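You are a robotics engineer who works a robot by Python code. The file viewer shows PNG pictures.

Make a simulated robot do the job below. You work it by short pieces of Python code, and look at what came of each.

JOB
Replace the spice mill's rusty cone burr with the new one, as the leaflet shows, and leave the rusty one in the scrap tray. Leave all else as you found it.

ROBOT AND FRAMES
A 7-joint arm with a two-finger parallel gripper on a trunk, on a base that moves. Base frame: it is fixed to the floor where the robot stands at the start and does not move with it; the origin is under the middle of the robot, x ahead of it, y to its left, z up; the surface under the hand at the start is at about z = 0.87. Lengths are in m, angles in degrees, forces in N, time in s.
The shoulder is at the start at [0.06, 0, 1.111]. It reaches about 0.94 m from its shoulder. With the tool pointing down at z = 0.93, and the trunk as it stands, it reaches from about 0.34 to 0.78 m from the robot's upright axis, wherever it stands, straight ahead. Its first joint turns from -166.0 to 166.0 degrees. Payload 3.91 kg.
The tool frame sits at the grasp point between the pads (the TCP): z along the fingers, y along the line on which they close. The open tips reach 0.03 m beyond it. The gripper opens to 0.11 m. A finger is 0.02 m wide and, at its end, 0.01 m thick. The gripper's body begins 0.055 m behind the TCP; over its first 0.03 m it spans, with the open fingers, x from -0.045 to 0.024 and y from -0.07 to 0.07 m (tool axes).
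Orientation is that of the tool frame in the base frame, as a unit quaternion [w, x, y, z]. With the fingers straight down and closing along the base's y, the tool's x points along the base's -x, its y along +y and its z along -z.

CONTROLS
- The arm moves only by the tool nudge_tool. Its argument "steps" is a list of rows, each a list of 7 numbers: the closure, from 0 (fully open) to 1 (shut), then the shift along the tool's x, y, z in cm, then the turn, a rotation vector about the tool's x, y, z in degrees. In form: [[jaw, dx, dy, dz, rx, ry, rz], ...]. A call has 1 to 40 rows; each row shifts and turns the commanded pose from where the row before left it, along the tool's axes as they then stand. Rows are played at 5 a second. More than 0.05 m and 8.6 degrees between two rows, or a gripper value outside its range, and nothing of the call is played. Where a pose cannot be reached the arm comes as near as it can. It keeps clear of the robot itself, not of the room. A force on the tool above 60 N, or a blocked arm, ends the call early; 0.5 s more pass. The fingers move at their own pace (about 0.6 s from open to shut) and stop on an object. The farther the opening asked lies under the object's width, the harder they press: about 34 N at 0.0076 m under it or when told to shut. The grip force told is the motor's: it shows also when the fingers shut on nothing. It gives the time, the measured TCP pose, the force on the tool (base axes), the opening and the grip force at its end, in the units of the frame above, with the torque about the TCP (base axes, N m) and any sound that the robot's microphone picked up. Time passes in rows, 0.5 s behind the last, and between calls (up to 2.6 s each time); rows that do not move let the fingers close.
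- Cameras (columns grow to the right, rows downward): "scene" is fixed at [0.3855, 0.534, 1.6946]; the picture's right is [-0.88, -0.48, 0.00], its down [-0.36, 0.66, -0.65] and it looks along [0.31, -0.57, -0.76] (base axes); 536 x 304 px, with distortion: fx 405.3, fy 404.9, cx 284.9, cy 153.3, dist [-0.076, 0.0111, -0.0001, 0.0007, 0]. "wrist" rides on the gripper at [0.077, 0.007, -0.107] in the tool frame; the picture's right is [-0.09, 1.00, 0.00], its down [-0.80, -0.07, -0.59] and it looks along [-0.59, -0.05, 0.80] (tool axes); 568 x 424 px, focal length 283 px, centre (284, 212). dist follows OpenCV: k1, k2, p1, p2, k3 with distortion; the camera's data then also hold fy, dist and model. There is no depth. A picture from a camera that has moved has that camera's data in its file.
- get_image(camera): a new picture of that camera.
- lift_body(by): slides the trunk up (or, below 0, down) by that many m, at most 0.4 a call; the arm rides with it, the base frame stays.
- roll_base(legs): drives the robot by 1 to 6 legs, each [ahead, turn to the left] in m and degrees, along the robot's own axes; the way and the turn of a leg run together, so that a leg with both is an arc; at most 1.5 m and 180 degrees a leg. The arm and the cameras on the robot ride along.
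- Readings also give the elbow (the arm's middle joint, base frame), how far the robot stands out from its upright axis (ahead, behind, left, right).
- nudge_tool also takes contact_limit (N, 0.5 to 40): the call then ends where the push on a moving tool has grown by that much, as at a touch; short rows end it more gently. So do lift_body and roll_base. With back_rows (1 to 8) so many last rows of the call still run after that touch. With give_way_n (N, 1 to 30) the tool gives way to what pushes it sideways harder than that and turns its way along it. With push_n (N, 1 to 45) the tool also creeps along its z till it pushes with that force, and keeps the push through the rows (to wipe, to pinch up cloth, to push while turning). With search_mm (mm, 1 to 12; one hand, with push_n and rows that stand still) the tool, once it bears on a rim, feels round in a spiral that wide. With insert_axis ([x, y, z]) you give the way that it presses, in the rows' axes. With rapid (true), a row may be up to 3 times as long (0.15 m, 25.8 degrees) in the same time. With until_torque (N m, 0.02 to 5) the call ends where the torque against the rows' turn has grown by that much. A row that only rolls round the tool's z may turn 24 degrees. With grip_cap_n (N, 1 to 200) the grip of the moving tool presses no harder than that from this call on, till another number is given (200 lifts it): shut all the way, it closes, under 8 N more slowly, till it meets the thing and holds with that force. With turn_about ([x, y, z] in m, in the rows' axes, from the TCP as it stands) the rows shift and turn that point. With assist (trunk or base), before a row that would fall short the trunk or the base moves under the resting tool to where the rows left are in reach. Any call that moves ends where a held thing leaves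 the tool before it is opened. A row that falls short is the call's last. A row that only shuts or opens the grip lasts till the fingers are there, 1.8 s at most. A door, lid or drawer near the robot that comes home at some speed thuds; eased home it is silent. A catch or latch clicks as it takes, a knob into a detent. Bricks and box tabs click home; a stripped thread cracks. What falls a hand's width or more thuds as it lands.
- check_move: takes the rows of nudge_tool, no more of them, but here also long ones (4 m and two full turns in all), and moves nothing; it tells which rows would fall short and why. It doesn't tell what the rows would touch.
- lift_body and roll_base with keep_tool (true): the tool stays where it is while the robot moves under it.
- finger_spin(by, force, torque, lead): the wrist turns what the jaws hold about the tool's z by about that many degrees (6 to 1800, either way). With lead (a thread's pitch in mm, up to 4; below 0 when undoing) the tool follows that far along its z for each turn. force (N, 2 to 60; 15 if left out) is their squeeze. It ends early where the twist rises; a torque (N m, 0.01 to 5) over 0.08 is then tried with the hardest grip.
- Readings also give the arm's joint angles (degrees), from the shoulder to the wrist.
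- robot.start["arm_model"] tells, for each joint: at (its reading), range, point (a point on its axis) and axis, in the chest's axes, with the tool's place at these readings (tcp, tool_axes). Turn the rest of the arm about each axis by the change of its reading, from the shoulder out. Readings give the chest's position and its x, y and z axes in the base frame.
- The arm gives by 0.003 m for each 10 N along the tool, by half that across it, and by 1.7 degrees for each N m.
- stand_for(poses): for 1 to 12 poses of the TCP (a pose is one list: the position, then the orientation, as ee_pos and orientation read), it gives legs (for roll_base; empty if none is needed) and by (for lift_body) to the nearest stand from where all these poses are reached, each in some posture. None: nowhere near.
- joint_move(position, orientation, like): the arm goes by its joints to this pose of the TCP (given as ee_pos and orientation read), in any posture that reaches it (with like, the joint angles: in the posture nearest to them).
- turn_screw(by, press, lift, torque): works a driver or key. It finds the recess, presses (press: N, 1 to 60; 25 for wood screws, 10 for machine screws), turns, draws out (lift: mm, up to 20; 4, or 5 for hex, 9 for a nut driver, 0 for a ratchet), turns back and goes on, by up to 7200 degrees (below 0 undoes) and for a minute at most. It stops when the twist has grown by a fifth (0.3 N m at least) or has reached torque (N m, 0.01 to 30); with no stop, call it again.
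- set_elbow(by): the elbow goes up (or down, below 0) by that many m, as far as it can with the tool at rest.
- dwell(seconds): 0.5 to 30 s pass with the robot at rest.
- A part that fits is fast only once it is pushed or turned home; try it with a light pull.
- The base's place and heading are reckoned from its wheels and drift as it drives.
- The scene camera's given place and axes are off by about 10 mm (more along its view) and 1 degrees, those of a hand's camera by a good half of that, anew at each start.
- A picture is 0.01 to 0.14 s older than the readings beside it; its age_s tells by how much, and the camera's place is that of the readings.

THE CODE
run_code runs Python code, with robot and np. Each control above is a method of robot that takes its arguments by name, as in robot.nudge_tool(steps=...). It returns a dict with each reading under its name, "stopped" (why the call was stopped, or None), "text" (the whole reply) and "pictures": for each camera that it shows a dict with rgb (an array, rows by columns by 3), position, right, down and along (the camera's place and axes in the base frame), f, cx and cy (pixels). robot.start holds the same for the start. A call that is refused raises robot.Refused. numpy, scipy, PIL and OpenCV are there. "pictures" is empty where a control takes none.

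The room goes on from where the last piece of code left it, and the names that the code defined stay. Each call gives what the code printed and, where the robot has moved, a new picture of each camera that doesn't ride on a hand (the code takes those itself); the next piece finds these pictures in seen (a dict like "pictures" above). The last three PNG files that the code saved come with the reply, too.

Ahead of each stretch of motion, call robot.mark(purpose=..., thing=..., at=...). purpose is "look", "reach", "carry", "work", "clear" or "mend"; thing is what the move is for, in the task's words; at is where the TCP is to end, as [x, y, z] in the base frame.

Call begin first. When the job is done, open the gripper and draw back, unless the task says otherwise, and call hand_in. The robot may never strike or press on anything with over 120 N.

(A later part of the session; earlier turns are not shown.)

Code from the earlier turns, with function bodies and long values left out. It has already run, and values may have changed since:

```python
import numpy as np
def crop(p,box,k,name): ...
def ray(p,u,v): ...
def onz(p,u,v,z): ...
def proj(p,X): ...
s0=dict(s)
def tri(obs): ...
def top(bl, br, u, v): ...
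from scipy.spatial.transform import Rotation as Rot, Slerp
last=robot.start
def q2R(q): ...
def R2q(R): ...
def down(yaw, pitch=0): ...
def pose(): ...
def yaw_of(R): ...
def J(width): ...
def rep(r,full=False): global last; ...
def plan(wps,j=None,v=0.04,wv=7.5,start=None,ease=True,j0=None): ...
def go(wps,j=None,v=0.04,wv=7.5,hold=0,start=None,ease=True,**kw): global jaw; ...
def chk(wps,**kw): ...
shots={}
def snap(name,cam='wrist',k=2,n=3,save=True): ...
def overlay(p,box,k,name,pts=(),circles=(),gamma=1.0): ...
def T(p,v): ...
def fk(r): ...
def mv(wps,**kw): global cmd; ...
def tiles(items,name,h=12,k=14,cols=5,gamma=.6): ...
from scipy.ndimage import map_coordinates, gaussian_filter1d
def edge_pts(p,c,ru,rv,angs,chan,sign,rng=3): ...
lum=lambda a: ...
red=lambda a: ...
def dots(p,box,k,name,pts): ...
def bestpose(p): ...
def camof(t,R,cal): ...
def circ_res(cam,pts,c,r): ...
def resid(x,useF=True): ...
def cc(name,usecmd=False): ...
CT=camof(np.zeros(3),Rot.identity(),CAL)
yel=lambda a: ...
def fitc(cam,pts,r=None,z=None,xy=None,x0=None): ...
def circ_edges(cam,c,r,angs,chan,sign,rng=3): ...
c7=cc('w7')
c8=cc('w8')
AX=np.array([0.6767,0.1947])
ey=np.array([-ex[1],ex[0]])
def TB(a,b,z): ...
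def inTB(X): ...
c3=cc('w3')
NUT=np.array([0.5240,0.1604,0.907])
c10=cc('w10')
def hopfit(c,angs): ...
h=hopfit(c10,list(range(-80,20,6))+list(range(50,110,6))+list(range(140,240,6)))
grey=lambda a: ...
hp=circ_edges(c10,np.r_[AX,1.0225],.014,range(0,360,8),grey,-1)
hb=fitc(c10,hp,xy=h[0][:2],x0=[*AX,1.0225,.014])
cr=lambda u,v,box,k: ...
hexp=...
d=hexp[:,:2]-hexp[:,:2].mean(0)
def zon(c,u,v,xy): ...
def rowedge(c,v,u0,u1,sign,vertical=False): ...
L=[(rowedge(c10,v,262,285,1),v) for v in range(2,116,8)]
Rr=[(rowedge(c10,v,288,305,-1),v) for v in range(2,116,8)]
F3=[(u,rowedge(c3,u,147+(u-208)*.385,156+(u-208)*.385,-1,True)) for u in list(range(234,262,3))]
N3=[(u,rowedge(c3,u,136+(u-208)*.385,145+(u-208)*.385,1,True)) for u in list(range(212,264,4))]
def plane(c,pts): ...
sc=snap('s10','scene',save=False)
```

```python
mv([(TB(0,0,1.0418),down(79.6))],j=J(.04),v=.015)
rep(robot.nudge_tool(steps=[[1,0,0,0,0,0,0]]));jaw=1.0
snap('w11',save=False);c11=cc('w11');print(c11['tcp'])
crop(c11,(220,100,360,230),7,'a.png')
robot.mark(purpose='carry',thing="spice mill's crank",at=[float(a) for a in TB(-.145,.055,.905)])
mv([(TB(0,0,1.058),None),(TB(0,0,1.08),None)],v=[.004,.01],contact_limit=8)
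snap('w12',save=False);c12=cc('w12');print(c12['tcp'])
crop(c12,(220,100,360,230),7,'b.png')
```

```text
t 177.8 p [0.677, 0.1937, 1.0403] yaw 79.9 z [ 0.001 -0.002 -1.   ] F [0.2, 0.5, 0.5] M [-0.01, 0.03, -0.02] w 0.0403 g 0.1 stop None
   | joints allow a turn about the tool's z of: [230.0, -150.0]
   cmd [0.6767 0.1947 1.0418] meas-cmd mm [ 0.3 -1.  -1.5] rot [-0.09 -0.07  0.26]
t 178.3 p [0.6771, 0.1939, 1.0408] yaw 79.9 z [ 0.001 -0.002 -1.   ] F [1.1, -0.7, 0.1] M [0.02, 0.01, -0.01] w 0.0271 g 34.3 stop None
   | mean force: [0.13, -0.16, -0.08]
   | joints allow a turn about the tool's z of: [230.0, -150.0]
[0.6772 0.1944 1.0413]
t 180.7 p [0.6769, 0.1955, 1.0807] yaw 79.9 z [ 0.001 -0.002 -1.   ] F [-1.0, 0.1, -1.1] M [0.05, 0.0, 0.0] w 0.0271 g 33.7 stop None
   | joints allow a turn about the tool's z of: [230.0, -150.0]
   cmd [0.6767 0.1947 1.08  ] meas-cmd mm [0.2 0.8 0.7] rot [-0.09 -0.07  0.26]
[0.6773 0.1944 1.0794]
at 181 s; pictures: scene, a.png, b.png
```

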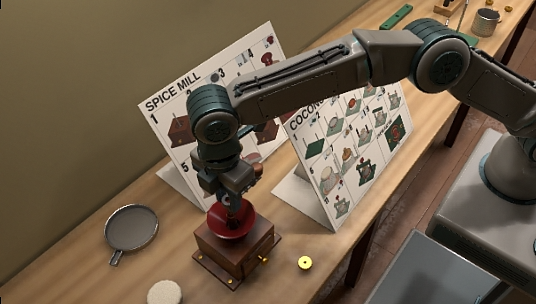

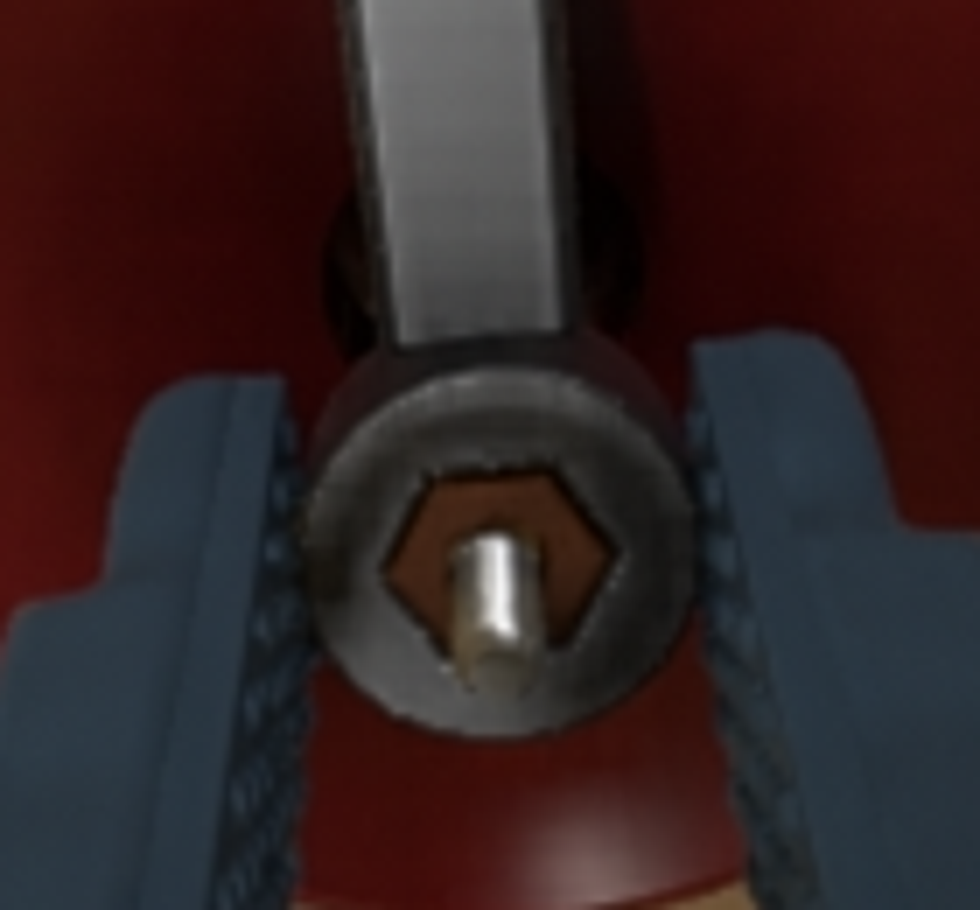

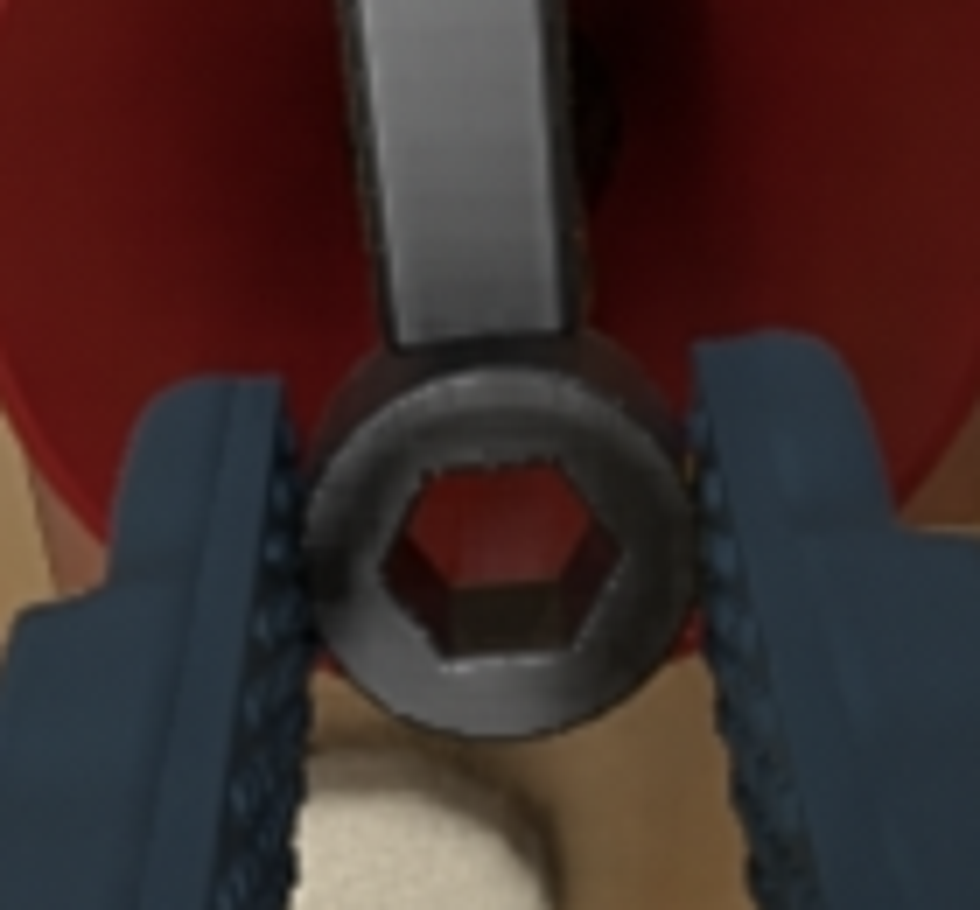

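```python
mv([(TB(-.02,.008,1.087),None),(TB(-.11,.05,1.075),None),(TB(-.145,.06,1.02),None),(TB(-.145,.06,.925),None)],v=[.03,.04,.04,.03])
r=mv([(TB(-.145,.06,.898),None)],v=.002,ease=False,contact_limit=3)
snap('w13');c13=cc('w13');print(c13['tcp'])
sc=snap('s13','scene',save=False);crop(sc,(230,220,330,304),10,'c.png')
```

```text
t 183.4 p [0.5451, 0.2799, 0.9256] yaw 79.9 z [ 0.  0. -1.] F [0.1, -0.6, -0.9] M [0.05, 0.02, -0.02] w 0.0271 g 33.7 stop None
   | joints allow a turn about the tool's z of: [220.0, -180.0]
   cmd [0.5443 0.279  0.925 ] meas-cmd mm [0.8 0.9 0.6] rot [0.   0.   0.26]
t 187.0 p [0.5428, 0.2795, 0.8995] yaw 79.8 z [-0.001 -0.006 -1.   ] F [-0.9, -0.5, 0.8] M [-0.05, 0.05, -0.01] w 0.0271 g 33.4 stop stopped in row 14: the force on the tool changed by as much as was asked; the commanded pose now lies on the row's line, as far along as the tool got
   | joints allow a turn about the tool's z of: [220.0, -180.0]
   | stopped in row 14: the force on the tool changed by as much as was asked; the commanded pose now lies on the row's line, as far along as the tool got
   cmd [0.5428 0.2795 0.8995] meas-cmd mm [0. 0. 0.] rot [0. 0. 0.]
[0.5433 0.2792 0.8999]
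at 187 s; pictures: scene, w13.png, c.png
```

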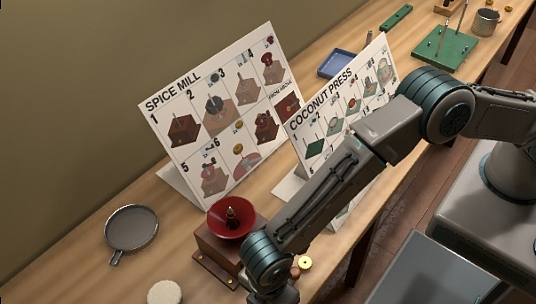

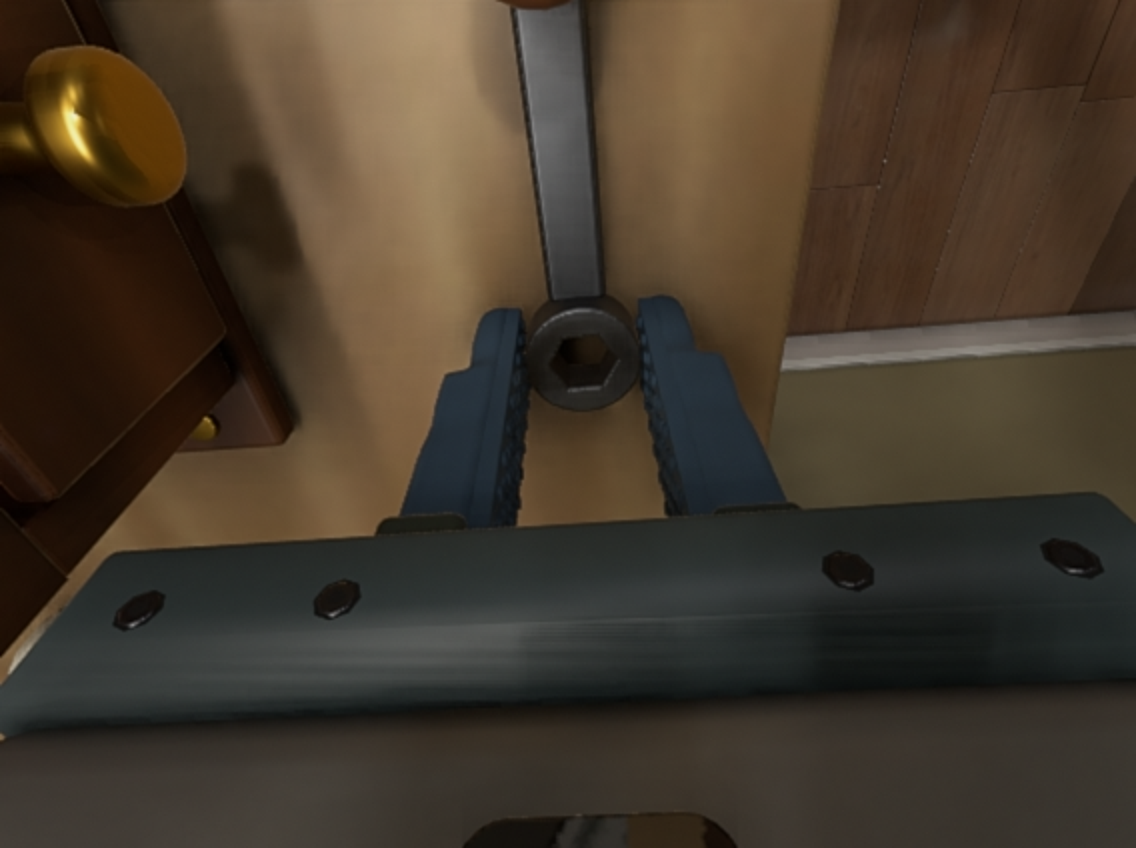

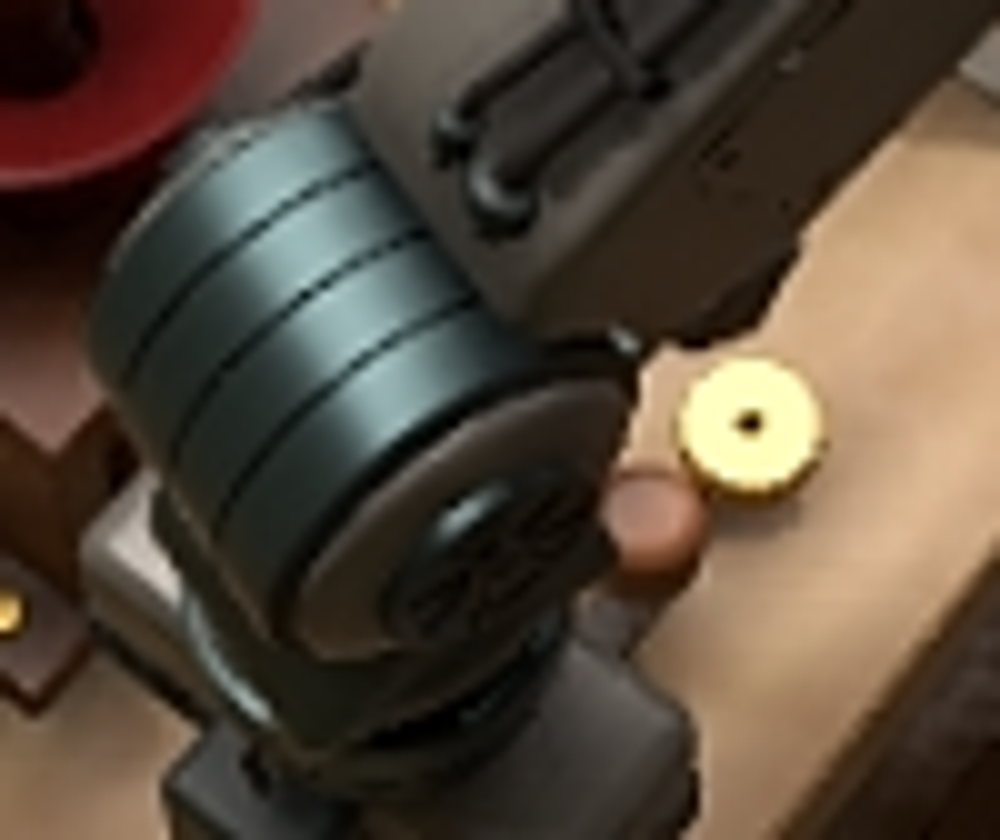

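```python
CRK=np.array([0.5436,0.2793,0.8997]);cmd=[CRK.copy(),q2R(last['orientation'])]
robot.mark(purpose='clear',thing="spice mill's crank",at=[0.5436,0.279,0.95])
rep(robot.nudge_tool(steps=[[J(.044),0,0,0,0,0,0]]));jaw=J(.044)
snap('w14',save=False);c14=cc('w14');crop(c14,(220,0,360,230),4,'a.png')
robot.mark(purpose='reach',thing="spice mill's hopper",at=[float(AX[0]),float(AX[1]),1.017])
rows=plan([(TB(-.145,.06,.97),down(80)),(TB(-.13,.05,1.06),None),(TB(-.06,.015,1.09),None),(TB(-.005,0,1.08),None),(TB(0,0,1.05),None)],v=[.03,.04,.04,.035,.02],start=tuple(cmd))
for r_ in rows[4:]: r_[0]=0.0
rep(robot.nudge_tool(steps=rows));jaw=0.0;cmd=[TB(0,0,1.05),down(80)]
snap('w15');c15=cc('w15');print(c15['tcp'])
h=hopfit(c15,list(range(-170,-10,6))+list(range(30,130,6)));print('hopper',h,'in tool',c15['R'].inv().apply(h[0]-c15['tcp']))
crop(c15,(240,110,340,210),10,'b.png')
```

```text
t 187.6 p [0.5437, 0.2782, 0.8996] yaw 79.8 z [-0.001 -0.006 -1.   ] F [0.3, 0.8, 1.1] M [-0.02, 0.02, -0.01] w 0.0444 g 0.1 stop None
   | mean force: [-0.15, 0.18, 1.35]
   | joints allow a turn about the tool's z of: [220.0, -180.0]
t 190.5 p [0.6765, 0.1929, 1.0515] yaw 79.9 z [ 0.002  0.01  -1.   ] F [0.1, 0.5, 0.3] M [0.02, 0.0, 0.0] w 0.1102 g 0.0 stop None
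   | joints allow a turn about the tool's z of: [230.0, -150.0]
[0.6771 0.1926 1.0516]
hopper (array([0.6772, 0.1948, 1.0023]), 0.0502, np.float64(0.535185705978969)) in tool [-0.0018  0.0003  0.0493]
at 191 s; pictures: scene, a.png, w15.png, b.png
```

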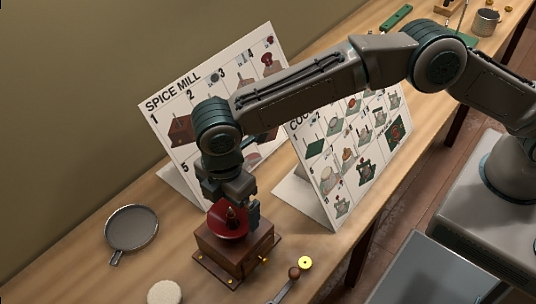

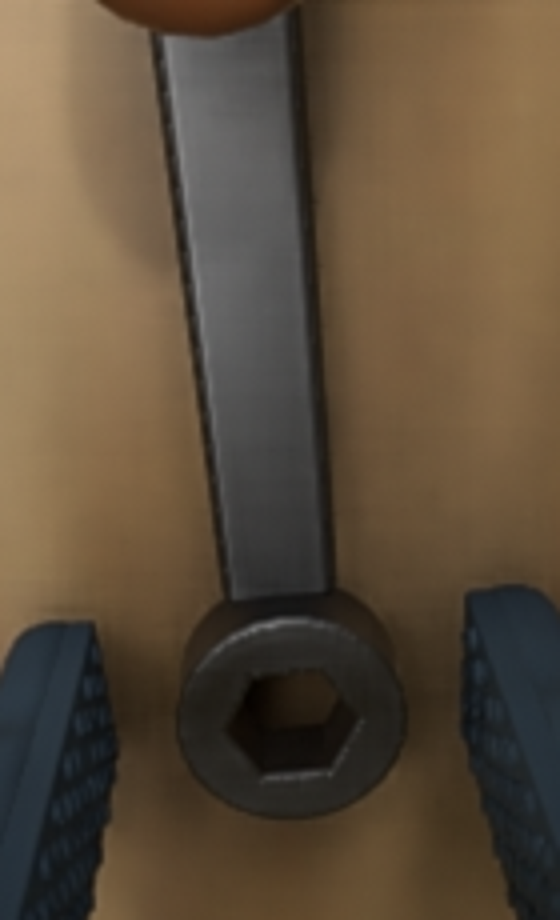

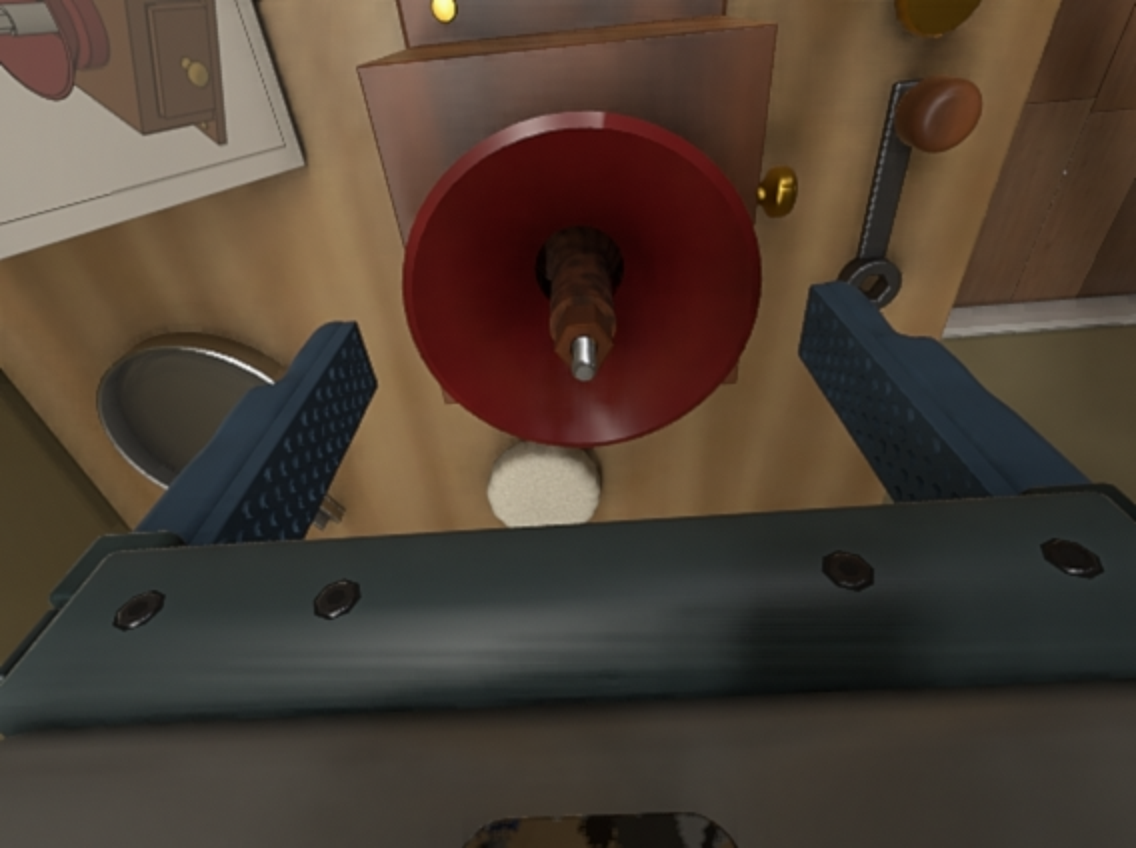

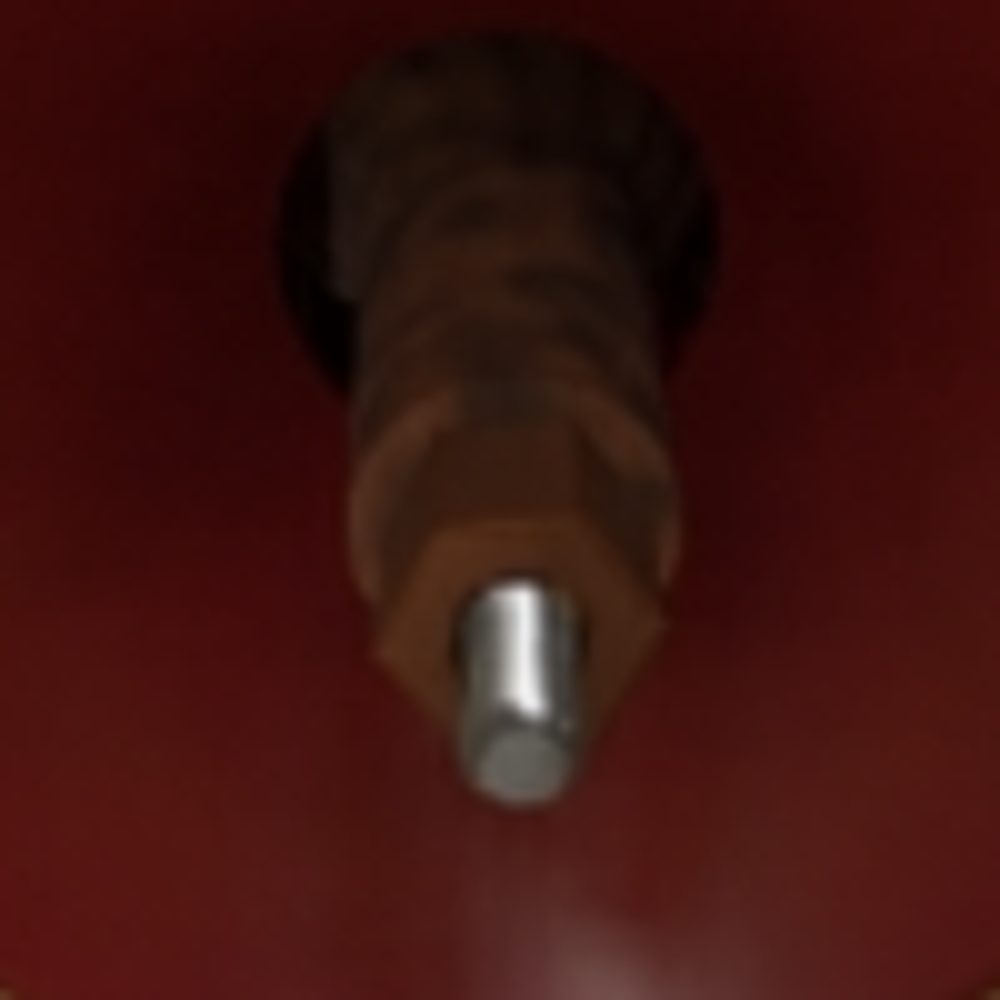

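```python
AX=np.array([0.677,0.1949])
cmd=[np.r_[AX,1.002]-c15['R'].apply([-0.0018,0.0003,0.0493]),c15['R']]
mv([(TB(0,0,1.017),down(80))],v=.012)
rep(robot.nudge_tool(steps=[[1,0,0,0,0,0,0]],grip_cap_n=25));jaw=1.0
snap('w16');c16=cc('w16');print(c16['tcp'])
robot.mark(purpose='carry',thing="spice mill's hopper",at=[float(a) for a in TB(-.14,.13,.929)])
mv([(TB(0,0,1.03),None),(TB(0,0,1.06),None)],v=[.004,.01],contact_limit=10)
snap('w17');c17=cc('w17');print(c17['tcp'])
```

```text
t 192.0 p [0.6766, 0.1954, 1.0157] yaw 79.9 z [-0.005 -0.007 -1.   ] F [-0.6, -0.1, -0.5] M [-0.04, -0.03, 0.0] w 0.1102 g 0.1 stop None
   | joints allow a turn about the tool's z of: [230.0, -150.0]
   cmd [0.677  0.1949 1.017 ] meas-cmd mm [-0.4  0.5 -1.3] rot [-0.38  0.28 -0.14]
t 193.0 p [0.6764, 0.1957, 1.0155] yaw 79.9 z [-0.005 -0.007 -1.   ] F [-1.0, 1.3, -0.2] M [-0.01, -0.03, -0.02] w 0.0991 g 21.4 stop None
   | mean force: [-0.72, 0.06, 0.25]
   | joints allow a turn about the tool's z of: [230.0, -150.0]
[0.6767 0.1951 1.0157]
t 195.7 p [0.6767, 0.1954, 1.059] yaw 79.9 z [-0.005 -0.007 -1.   ] F [0.3, 0.6, -0.4] M [0.0, 0.02, 0.01] w 0.0991 g 22.1 stop None
   | joints allow a turn about the tool's z of: [230.0, -150.0]
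   | heard: pop
   cmd [0.677  0.1949 1.06  ] meas-cmd mm [-0.3  0.5 -1. ] rot [-0.38  0.28 -0.14]
[0.6769 0.1952 1.0583]
at 196 s; pictures: scene, w16.png, w17.png
```

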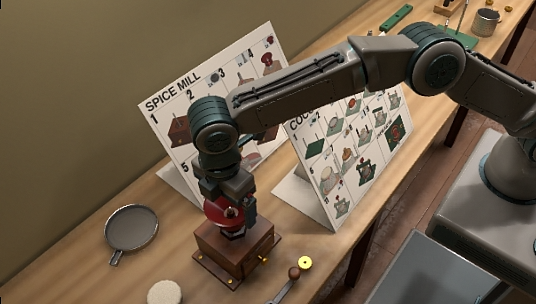

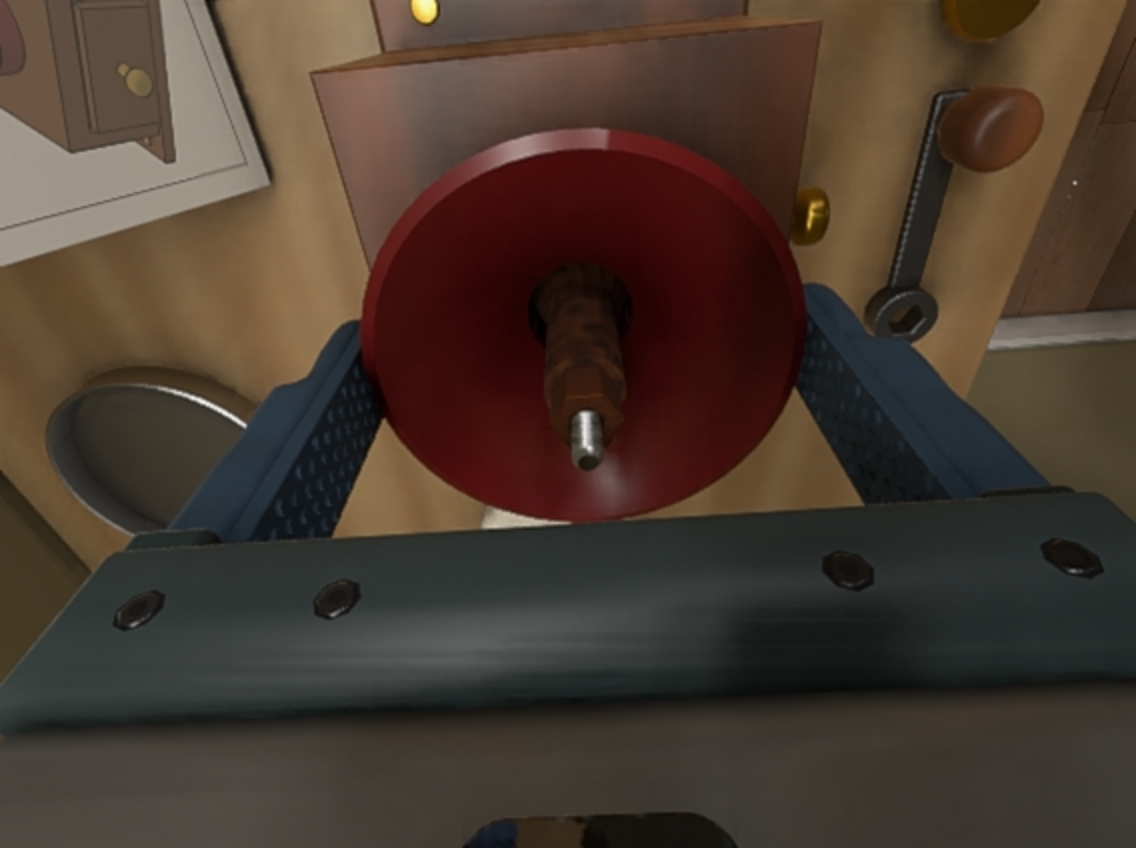

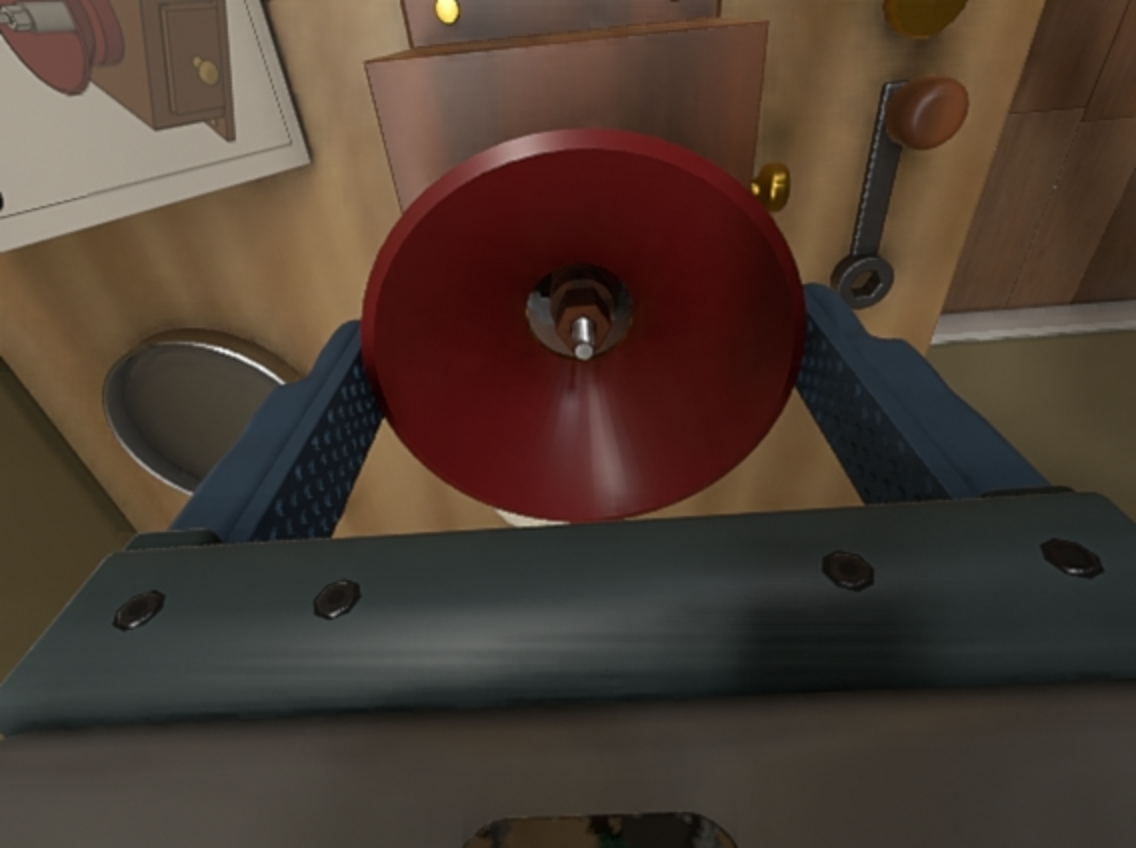

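```python
mv([(TB(0,0,1.108),None),(TB(-.04,.035,1.115),None),(TB(-.125,.115,1.08),None),(TB(-.14,.13,1.02),None),(TB(-.14,.13,.945),None)],v=[.025,.03,.04,.04,.03])
r=mv([(TB(-.14,.13,.92),None)],v=.002,ease=False,contact_limit=3)
snap('w18');c18=cc('w18');print(c18['tcp'],last['joint angles'])
```

```text
t 198.8 p [0.5607, 0.3472, 0.9434] yaw 79.9 z [-0.005 -0.007 -1.   ] F [-0.4, -0.5, -0.8] M [-0.01, 0.03, 0.0] w 0.0991 g 21.9 stop None
   | joints allow a turn about the tool's z of: [210.0, -160.0]
   cmd [0.5617 0.3472 0.945 ] meas-cmd mm [-1.  -0.  -1.6] rot [-0.38  0.28 -0.14]
t 201.5 p [0.5599, 0.3473, 0.9276] yaw 79.9 z [-0.005 -0.007 -1.   ] F [0.7, -0.6, -0.9] M [0.01, -0.01, 0.01] w 0.0991 g 22.7 stop stopped in row 11: the force on the tool changed by as much as was asked; the commanded pose now lies on the row's line, as far along as the tool got
   | joints allow a turn about the tool's z of: [210.0, -160.0]
   | stopped in row 11: the force on the tool changed by as much as was asked; the commanded pose now lies on the row's line, as far along as the tool got
   cmd [0.5599 0.3473 0.9276] meas-cmd mm [0. 0. 0.] rot [0. 0. 0.]
[0.5612 0.3471 0.9277] [-61.3, 68.4, 13.5, 42.5, -13.3, 70.6, -18.7]
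at 202 s; pictures: scene, w18.png
```

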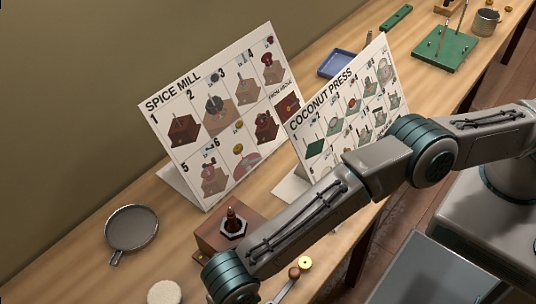

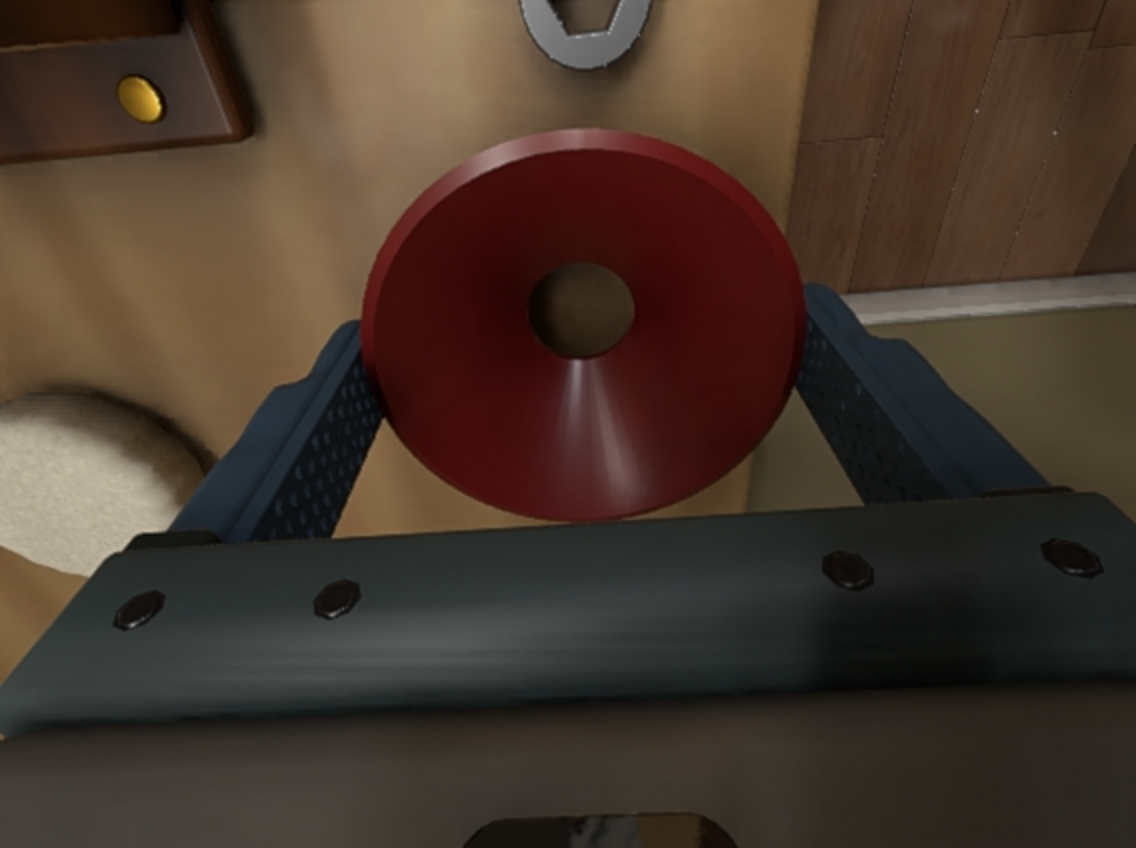

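```python
def mv(wps,**kw):
    global cmd
    st=(cmd[0],cmd[1]);R=cmd[1]
    for a,b in wps:
        if b is not None: R=b
    r=go(wps,start=st,**kw)
    m=np.array(r['ee_pos'])
    if r['stopped']:
        P=[st[0]]+[np.array(a,float) for a,b in wps];best=None
        for a,b in zip(P[:-1],P[1:]):
            t=np.clip((m-a)@(b-a)/max((b-a)@(b-a),1e-12),0,1);q=a+t*(b-a)
            if best is None or np.linalg.norm(q-m)<np.linalg.norm(best-m): best=q
        cmd=[best,R if (R*st[1].inv()).magnitude()<.02 else q2R(r['orientation'])]
    else: cmd=[np.array(wps[-1][0],float),R]
    print('   cmd',cmd[0],'meas-cmd mm',((m-cmd[0])*1000).round(1),'rot',(q2R(r['orientation'])*cmd[1].inv()).as_rotvec(degrees=True).round(2))
    return r
def jawrows(rows,i0,j):
    for r_ in rows[i0:]: r_[0]=float(j)
    return rows
HOP=np.array([0.5612,0.3472,0.9276])
cmd=[HOP.copy(),Rot.from_rotvec([-.005,.002,0])*down(80)]
robot.mark(purpose='clear',thing="spice mill's hopper",at=[0.561,0.347,0.98])
rep(robot.nudge_tool(steps=[[0,0,0,0,0,0,0]],grip_cap_n=200));jaw=0.0
robot.mark(purpose='reach',thing="rusty cone burr",at=[float(AX[0]),float(AX[1]),1.015])
wps=[(TB(-.14,.13,.975),down(80)),(TB(-.12,.11,1.05),None),(TB(-.05,.045,1.09),None),(TB(-.005,.005,1.08),None),(TB(0,0,1.055),None)]
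rows=jawrows(plan(wps,v=[.025,.04,.04,.035,.02],start=tuple(cmd)),4,J(.04))
rep(robot.nudge_tool(steps=rows));jaw=J(.04);cmd=[TB(0,0,1.055),down(80)]
snap('w19');c19=cc('w19');print(c19['tcp'])
overlay(c19,(220,60,360,200),8,'b.png',pts=[np.r_[AX,1.0355],np.r_[AX,1.021]],gamma=.6)
```

```text
t 202.3 p [0.5609, 0.3464, 0.9286] yaw 79.9 z [ 0.003 -0.    -1.   ] F [0.0, -1.1, 0.1] M [-0.01, -0.04, 0.02] w 0.1099 g 0.1 stop None
   | mean force: [0.03, -0.07, -0.47]
   | joints allow a turn about the tool's z of: [210.0, -160.0]
t 205.2 p [0.6765, 0.1958, 1.056] yaw 79.9 z [ 0.003  0.005 -1.   ] F [0.6, -1.0, -0.7] M [-0.05, 0.02, -0.02] w 0.0399 g 0.0 stop None
   | joints allow a turn about the tool's z of: [230.0, -150.0]
[0.6769 0.1952 1.0549]
at 205 s; pictures: scene, w19.png, b.png
```

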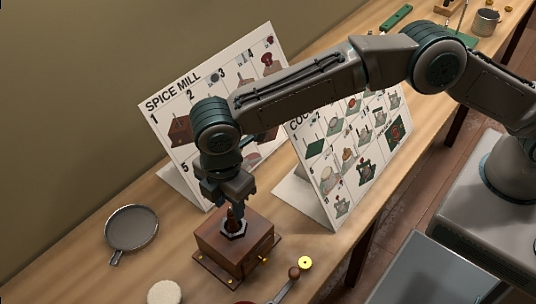

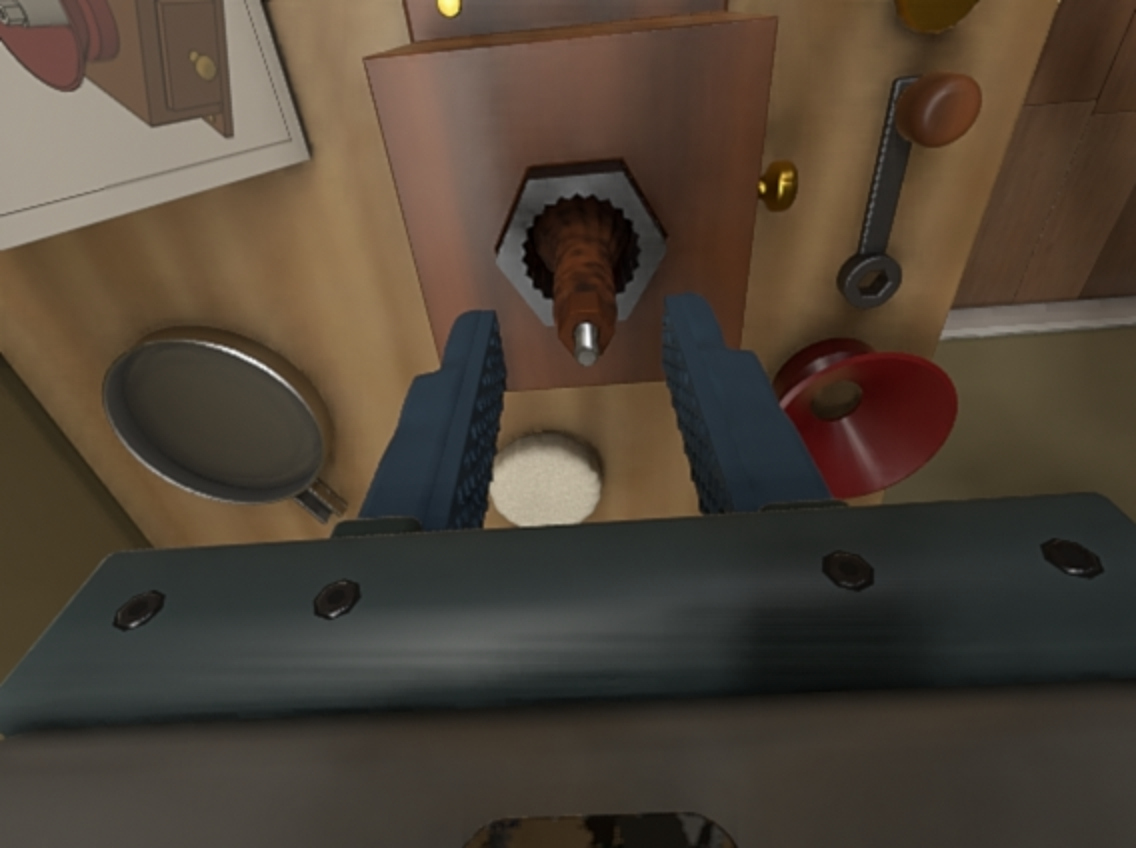

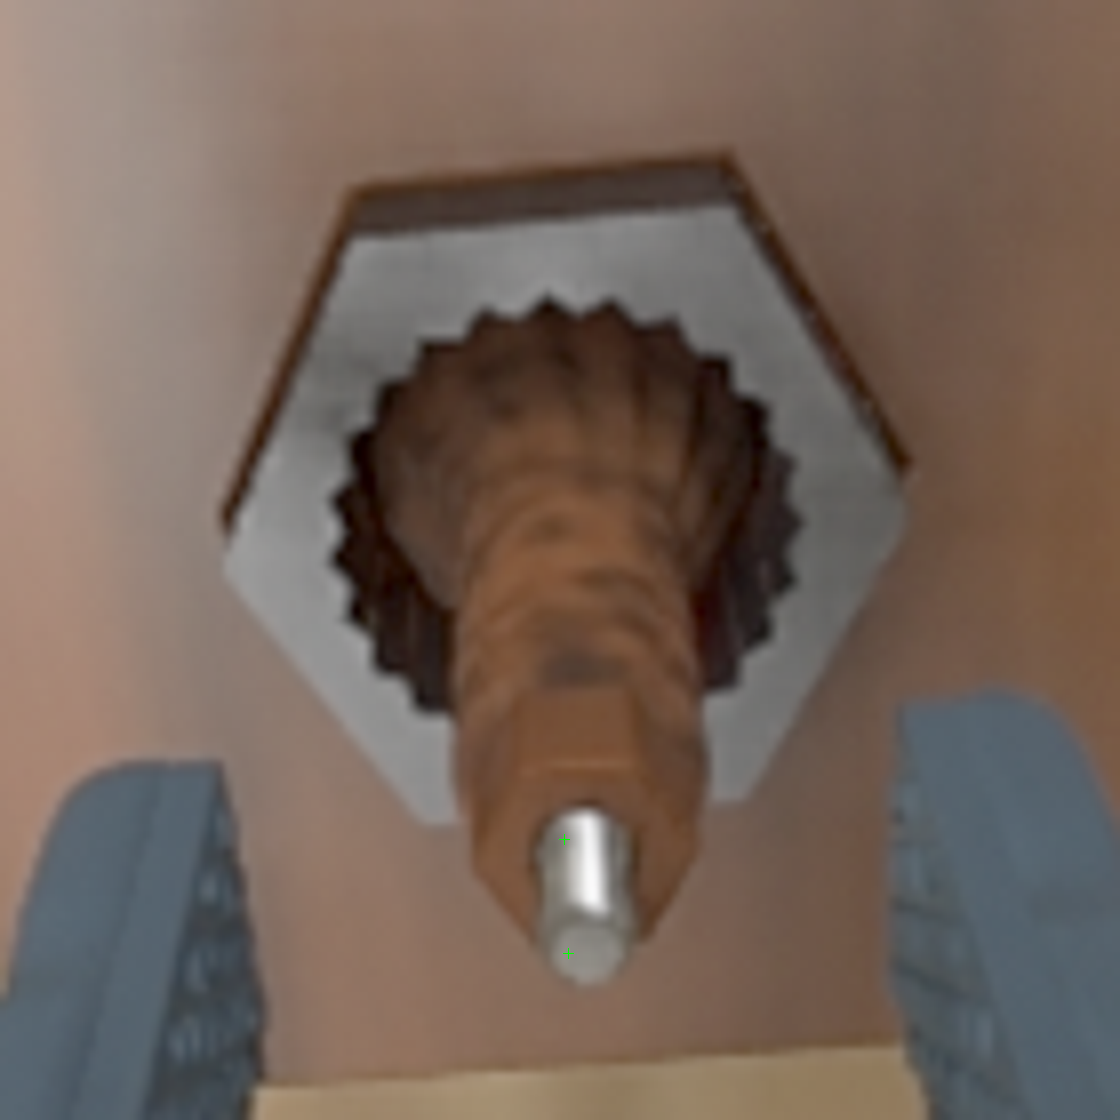

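```python
tip=onz(CT,292.9,178.3,1.0552-1.0355);print('tip in tool',tip)
cmd[0]=np.r_[AX,1.0355]-down(80).apply(tip);print(cmd[0])
mv([(TB(0,0,1.015),None)],v=.015,j=J(.034))
rep(robot.nudge_tool(steps=[[1,0,0,0,0,0,0]],grip_cap_n=200));jaw=1.0
snap('w20',save=False);c20=cc('w20');print(c20['tcp']);crop(c20,(220,100,360,260),7,'a.png')
robot.mark(purpose='carry',thing="rusty cone burr to the scrap tray",at=[0.715,-0.52,0.95])
mv([(TB(0,0,1.027),None),(TB(0,0,1.125),None)],v=[.004,.01],contact_limit=12)
snap('w21');c21=cc('w21');print(c21['tcp']);crop(c21,(220,60,360,260),5,'b.png')
```

```text
tip in tool [0.0003 0.001  0.0197]
[0.678  0.195  1.0552]
t 206.6 p [0.6746, 0.1936, 1.0153] yaw 79.9 z [ 0.003  0.003 -1.   ] F [1.1, -0.4, -0.4] M [0.0, 0.0, 0.0] w 0.034 g 0.1 stop None
   | joints allow a turn about the tool's z of: [230.0, -150.0]
   cmd [0.677  0.1949 1.015 ] meas-cmd mm [-2.4 -1.3  0.3] rot [ 0.15 -0.18 -0.07]
t 207.2 p [0.675, 0.1936, 1.0153] yaw 79.9 z [ 0.003  0.003 -1.   ] F [0.1, -1.1, 0.6] M [-0.08, -0.03, 0.02] w 0.0173 g 33.8 stop None
   | mean force: [0.21, -0.22, 0.34]
   | joints allow a turn about the tool's z of: [230.0, -150.0]
[0.6757 0.1935 1.0149]
t 212.6 p [0.6764, 0.1945, 1.125] yaw 79.9 z [ 0.003  0.003 -1.   ] F [0.4, 0.4, -1.9] M [-0.01, 0.0, -0.01] w 0.0173 g 34.7 stop None
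   | joints allow a turn about the tool's z of: [220.0, -150.0]
   cmd [0.677  0.1949 1.125 ] meas-cmd mm [-0.6 -0.4  0. ] rot [ 0.15 -0.18 -0.14]
[0.677  0.1943 1.124 ]
at 213 s; pictures: scene, a.png, w21.png, b.png
```

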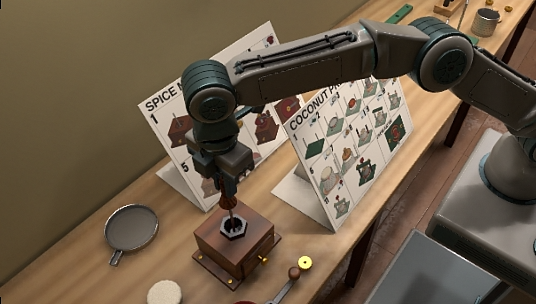

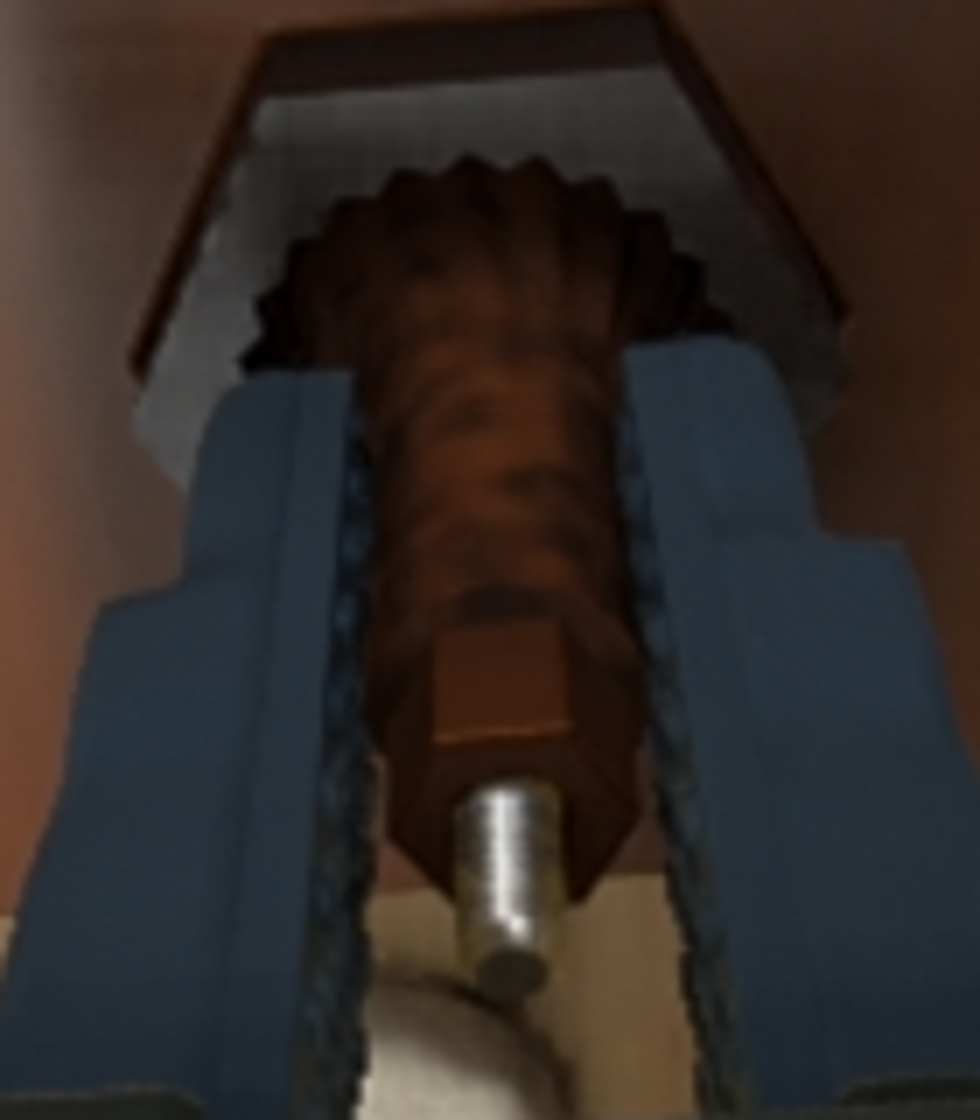

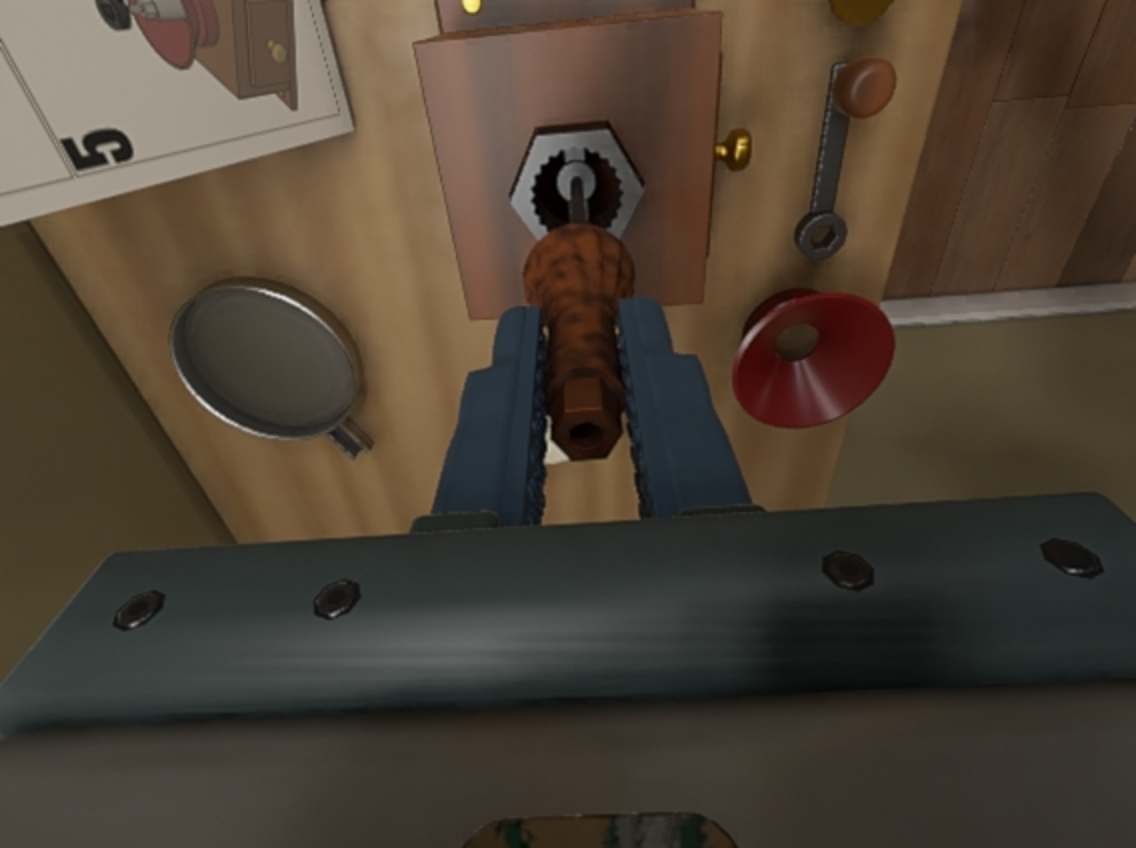

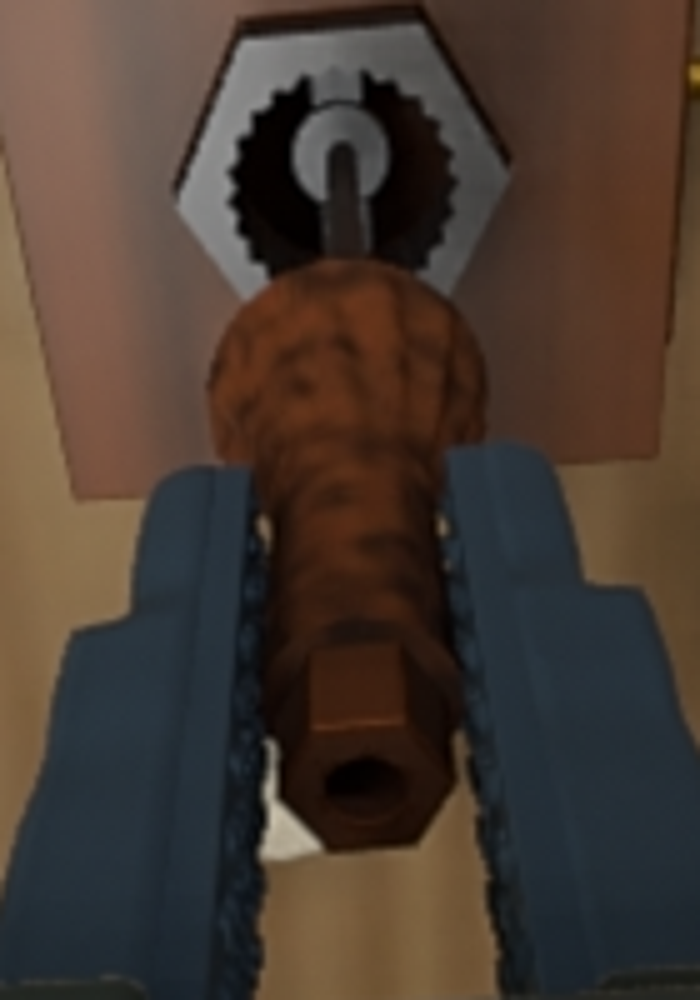

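```python
sc=snap('s21','scene',save=False);crop(sc,(200,165,270,250),12,'c.png')
def ctool(name):
    c=dict(CT);c['rgb']=shots[name]['rgb'];return c
t21=ctool('w21')
pts=np.array([cr(u,v,(220,60),5) for u,v in[(208,395),(216,345),(250,297),(295,270),(343,259),(400,267),(447,298),(476,340),(486,385)]])
print('foot',fitc(t21,pts,xy=(0,0),x0=[0,0,.07,.017]),'top hole',onz(t21,*cr(365,787,(220,60),5),-.006))
c1=cc('w1')
print('tray',[onz(c1,u,v,.89) for u,v in [(262,187),(346,169),(353,223),(279,237)]],'burr',onz(c1,227,201,.872),zon(c1,220,227,onz(c1,227,201,.872)[:2]))
c2=cc('w2');print('leaflet corner',tri([(c2,388,86),(s0,283.3,124.5)]))
wps=[([0.668,0.15,1.19],down(75)),([0.655,0.07,1.245],down(65)),([0.65,-0.15,1.255],down(45)),([0.67,-0.38,1.25],down(25)),([0.71,-0.49,1.19],down(15)),([0.715,-0.525,1.08],down(15)),([0.715,-0.525,0.99],down(15))]
chk(wps)
```

```text
foot (array([0.    , 0.    , 0.0678]), np.float64(0.017141265190265542), np.float64(0.18287581091900795)) top hole [-0.0031 -0.0001 -0.006 ]
tray [array([ 0.6664, -0.5881,  0.89  ]), array([ 0.668 , -0.4457,  0.89  ]), array([ 0.7849, -0.447 ,  0.89  ]), array([ 0.7838, -0.5898,  0.89  ])] burr [ 0.6896 -0.6635  0.872 ] [ 0.6897 -0.6633  0.9459]
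leaflet corner (array([0.6586, 0.0362, 1.1218]), [array([-0.5,  5.6]), array([1. , 1.3])])
27 every row is in reach
at 213 s; pictures: scene, c.png
```

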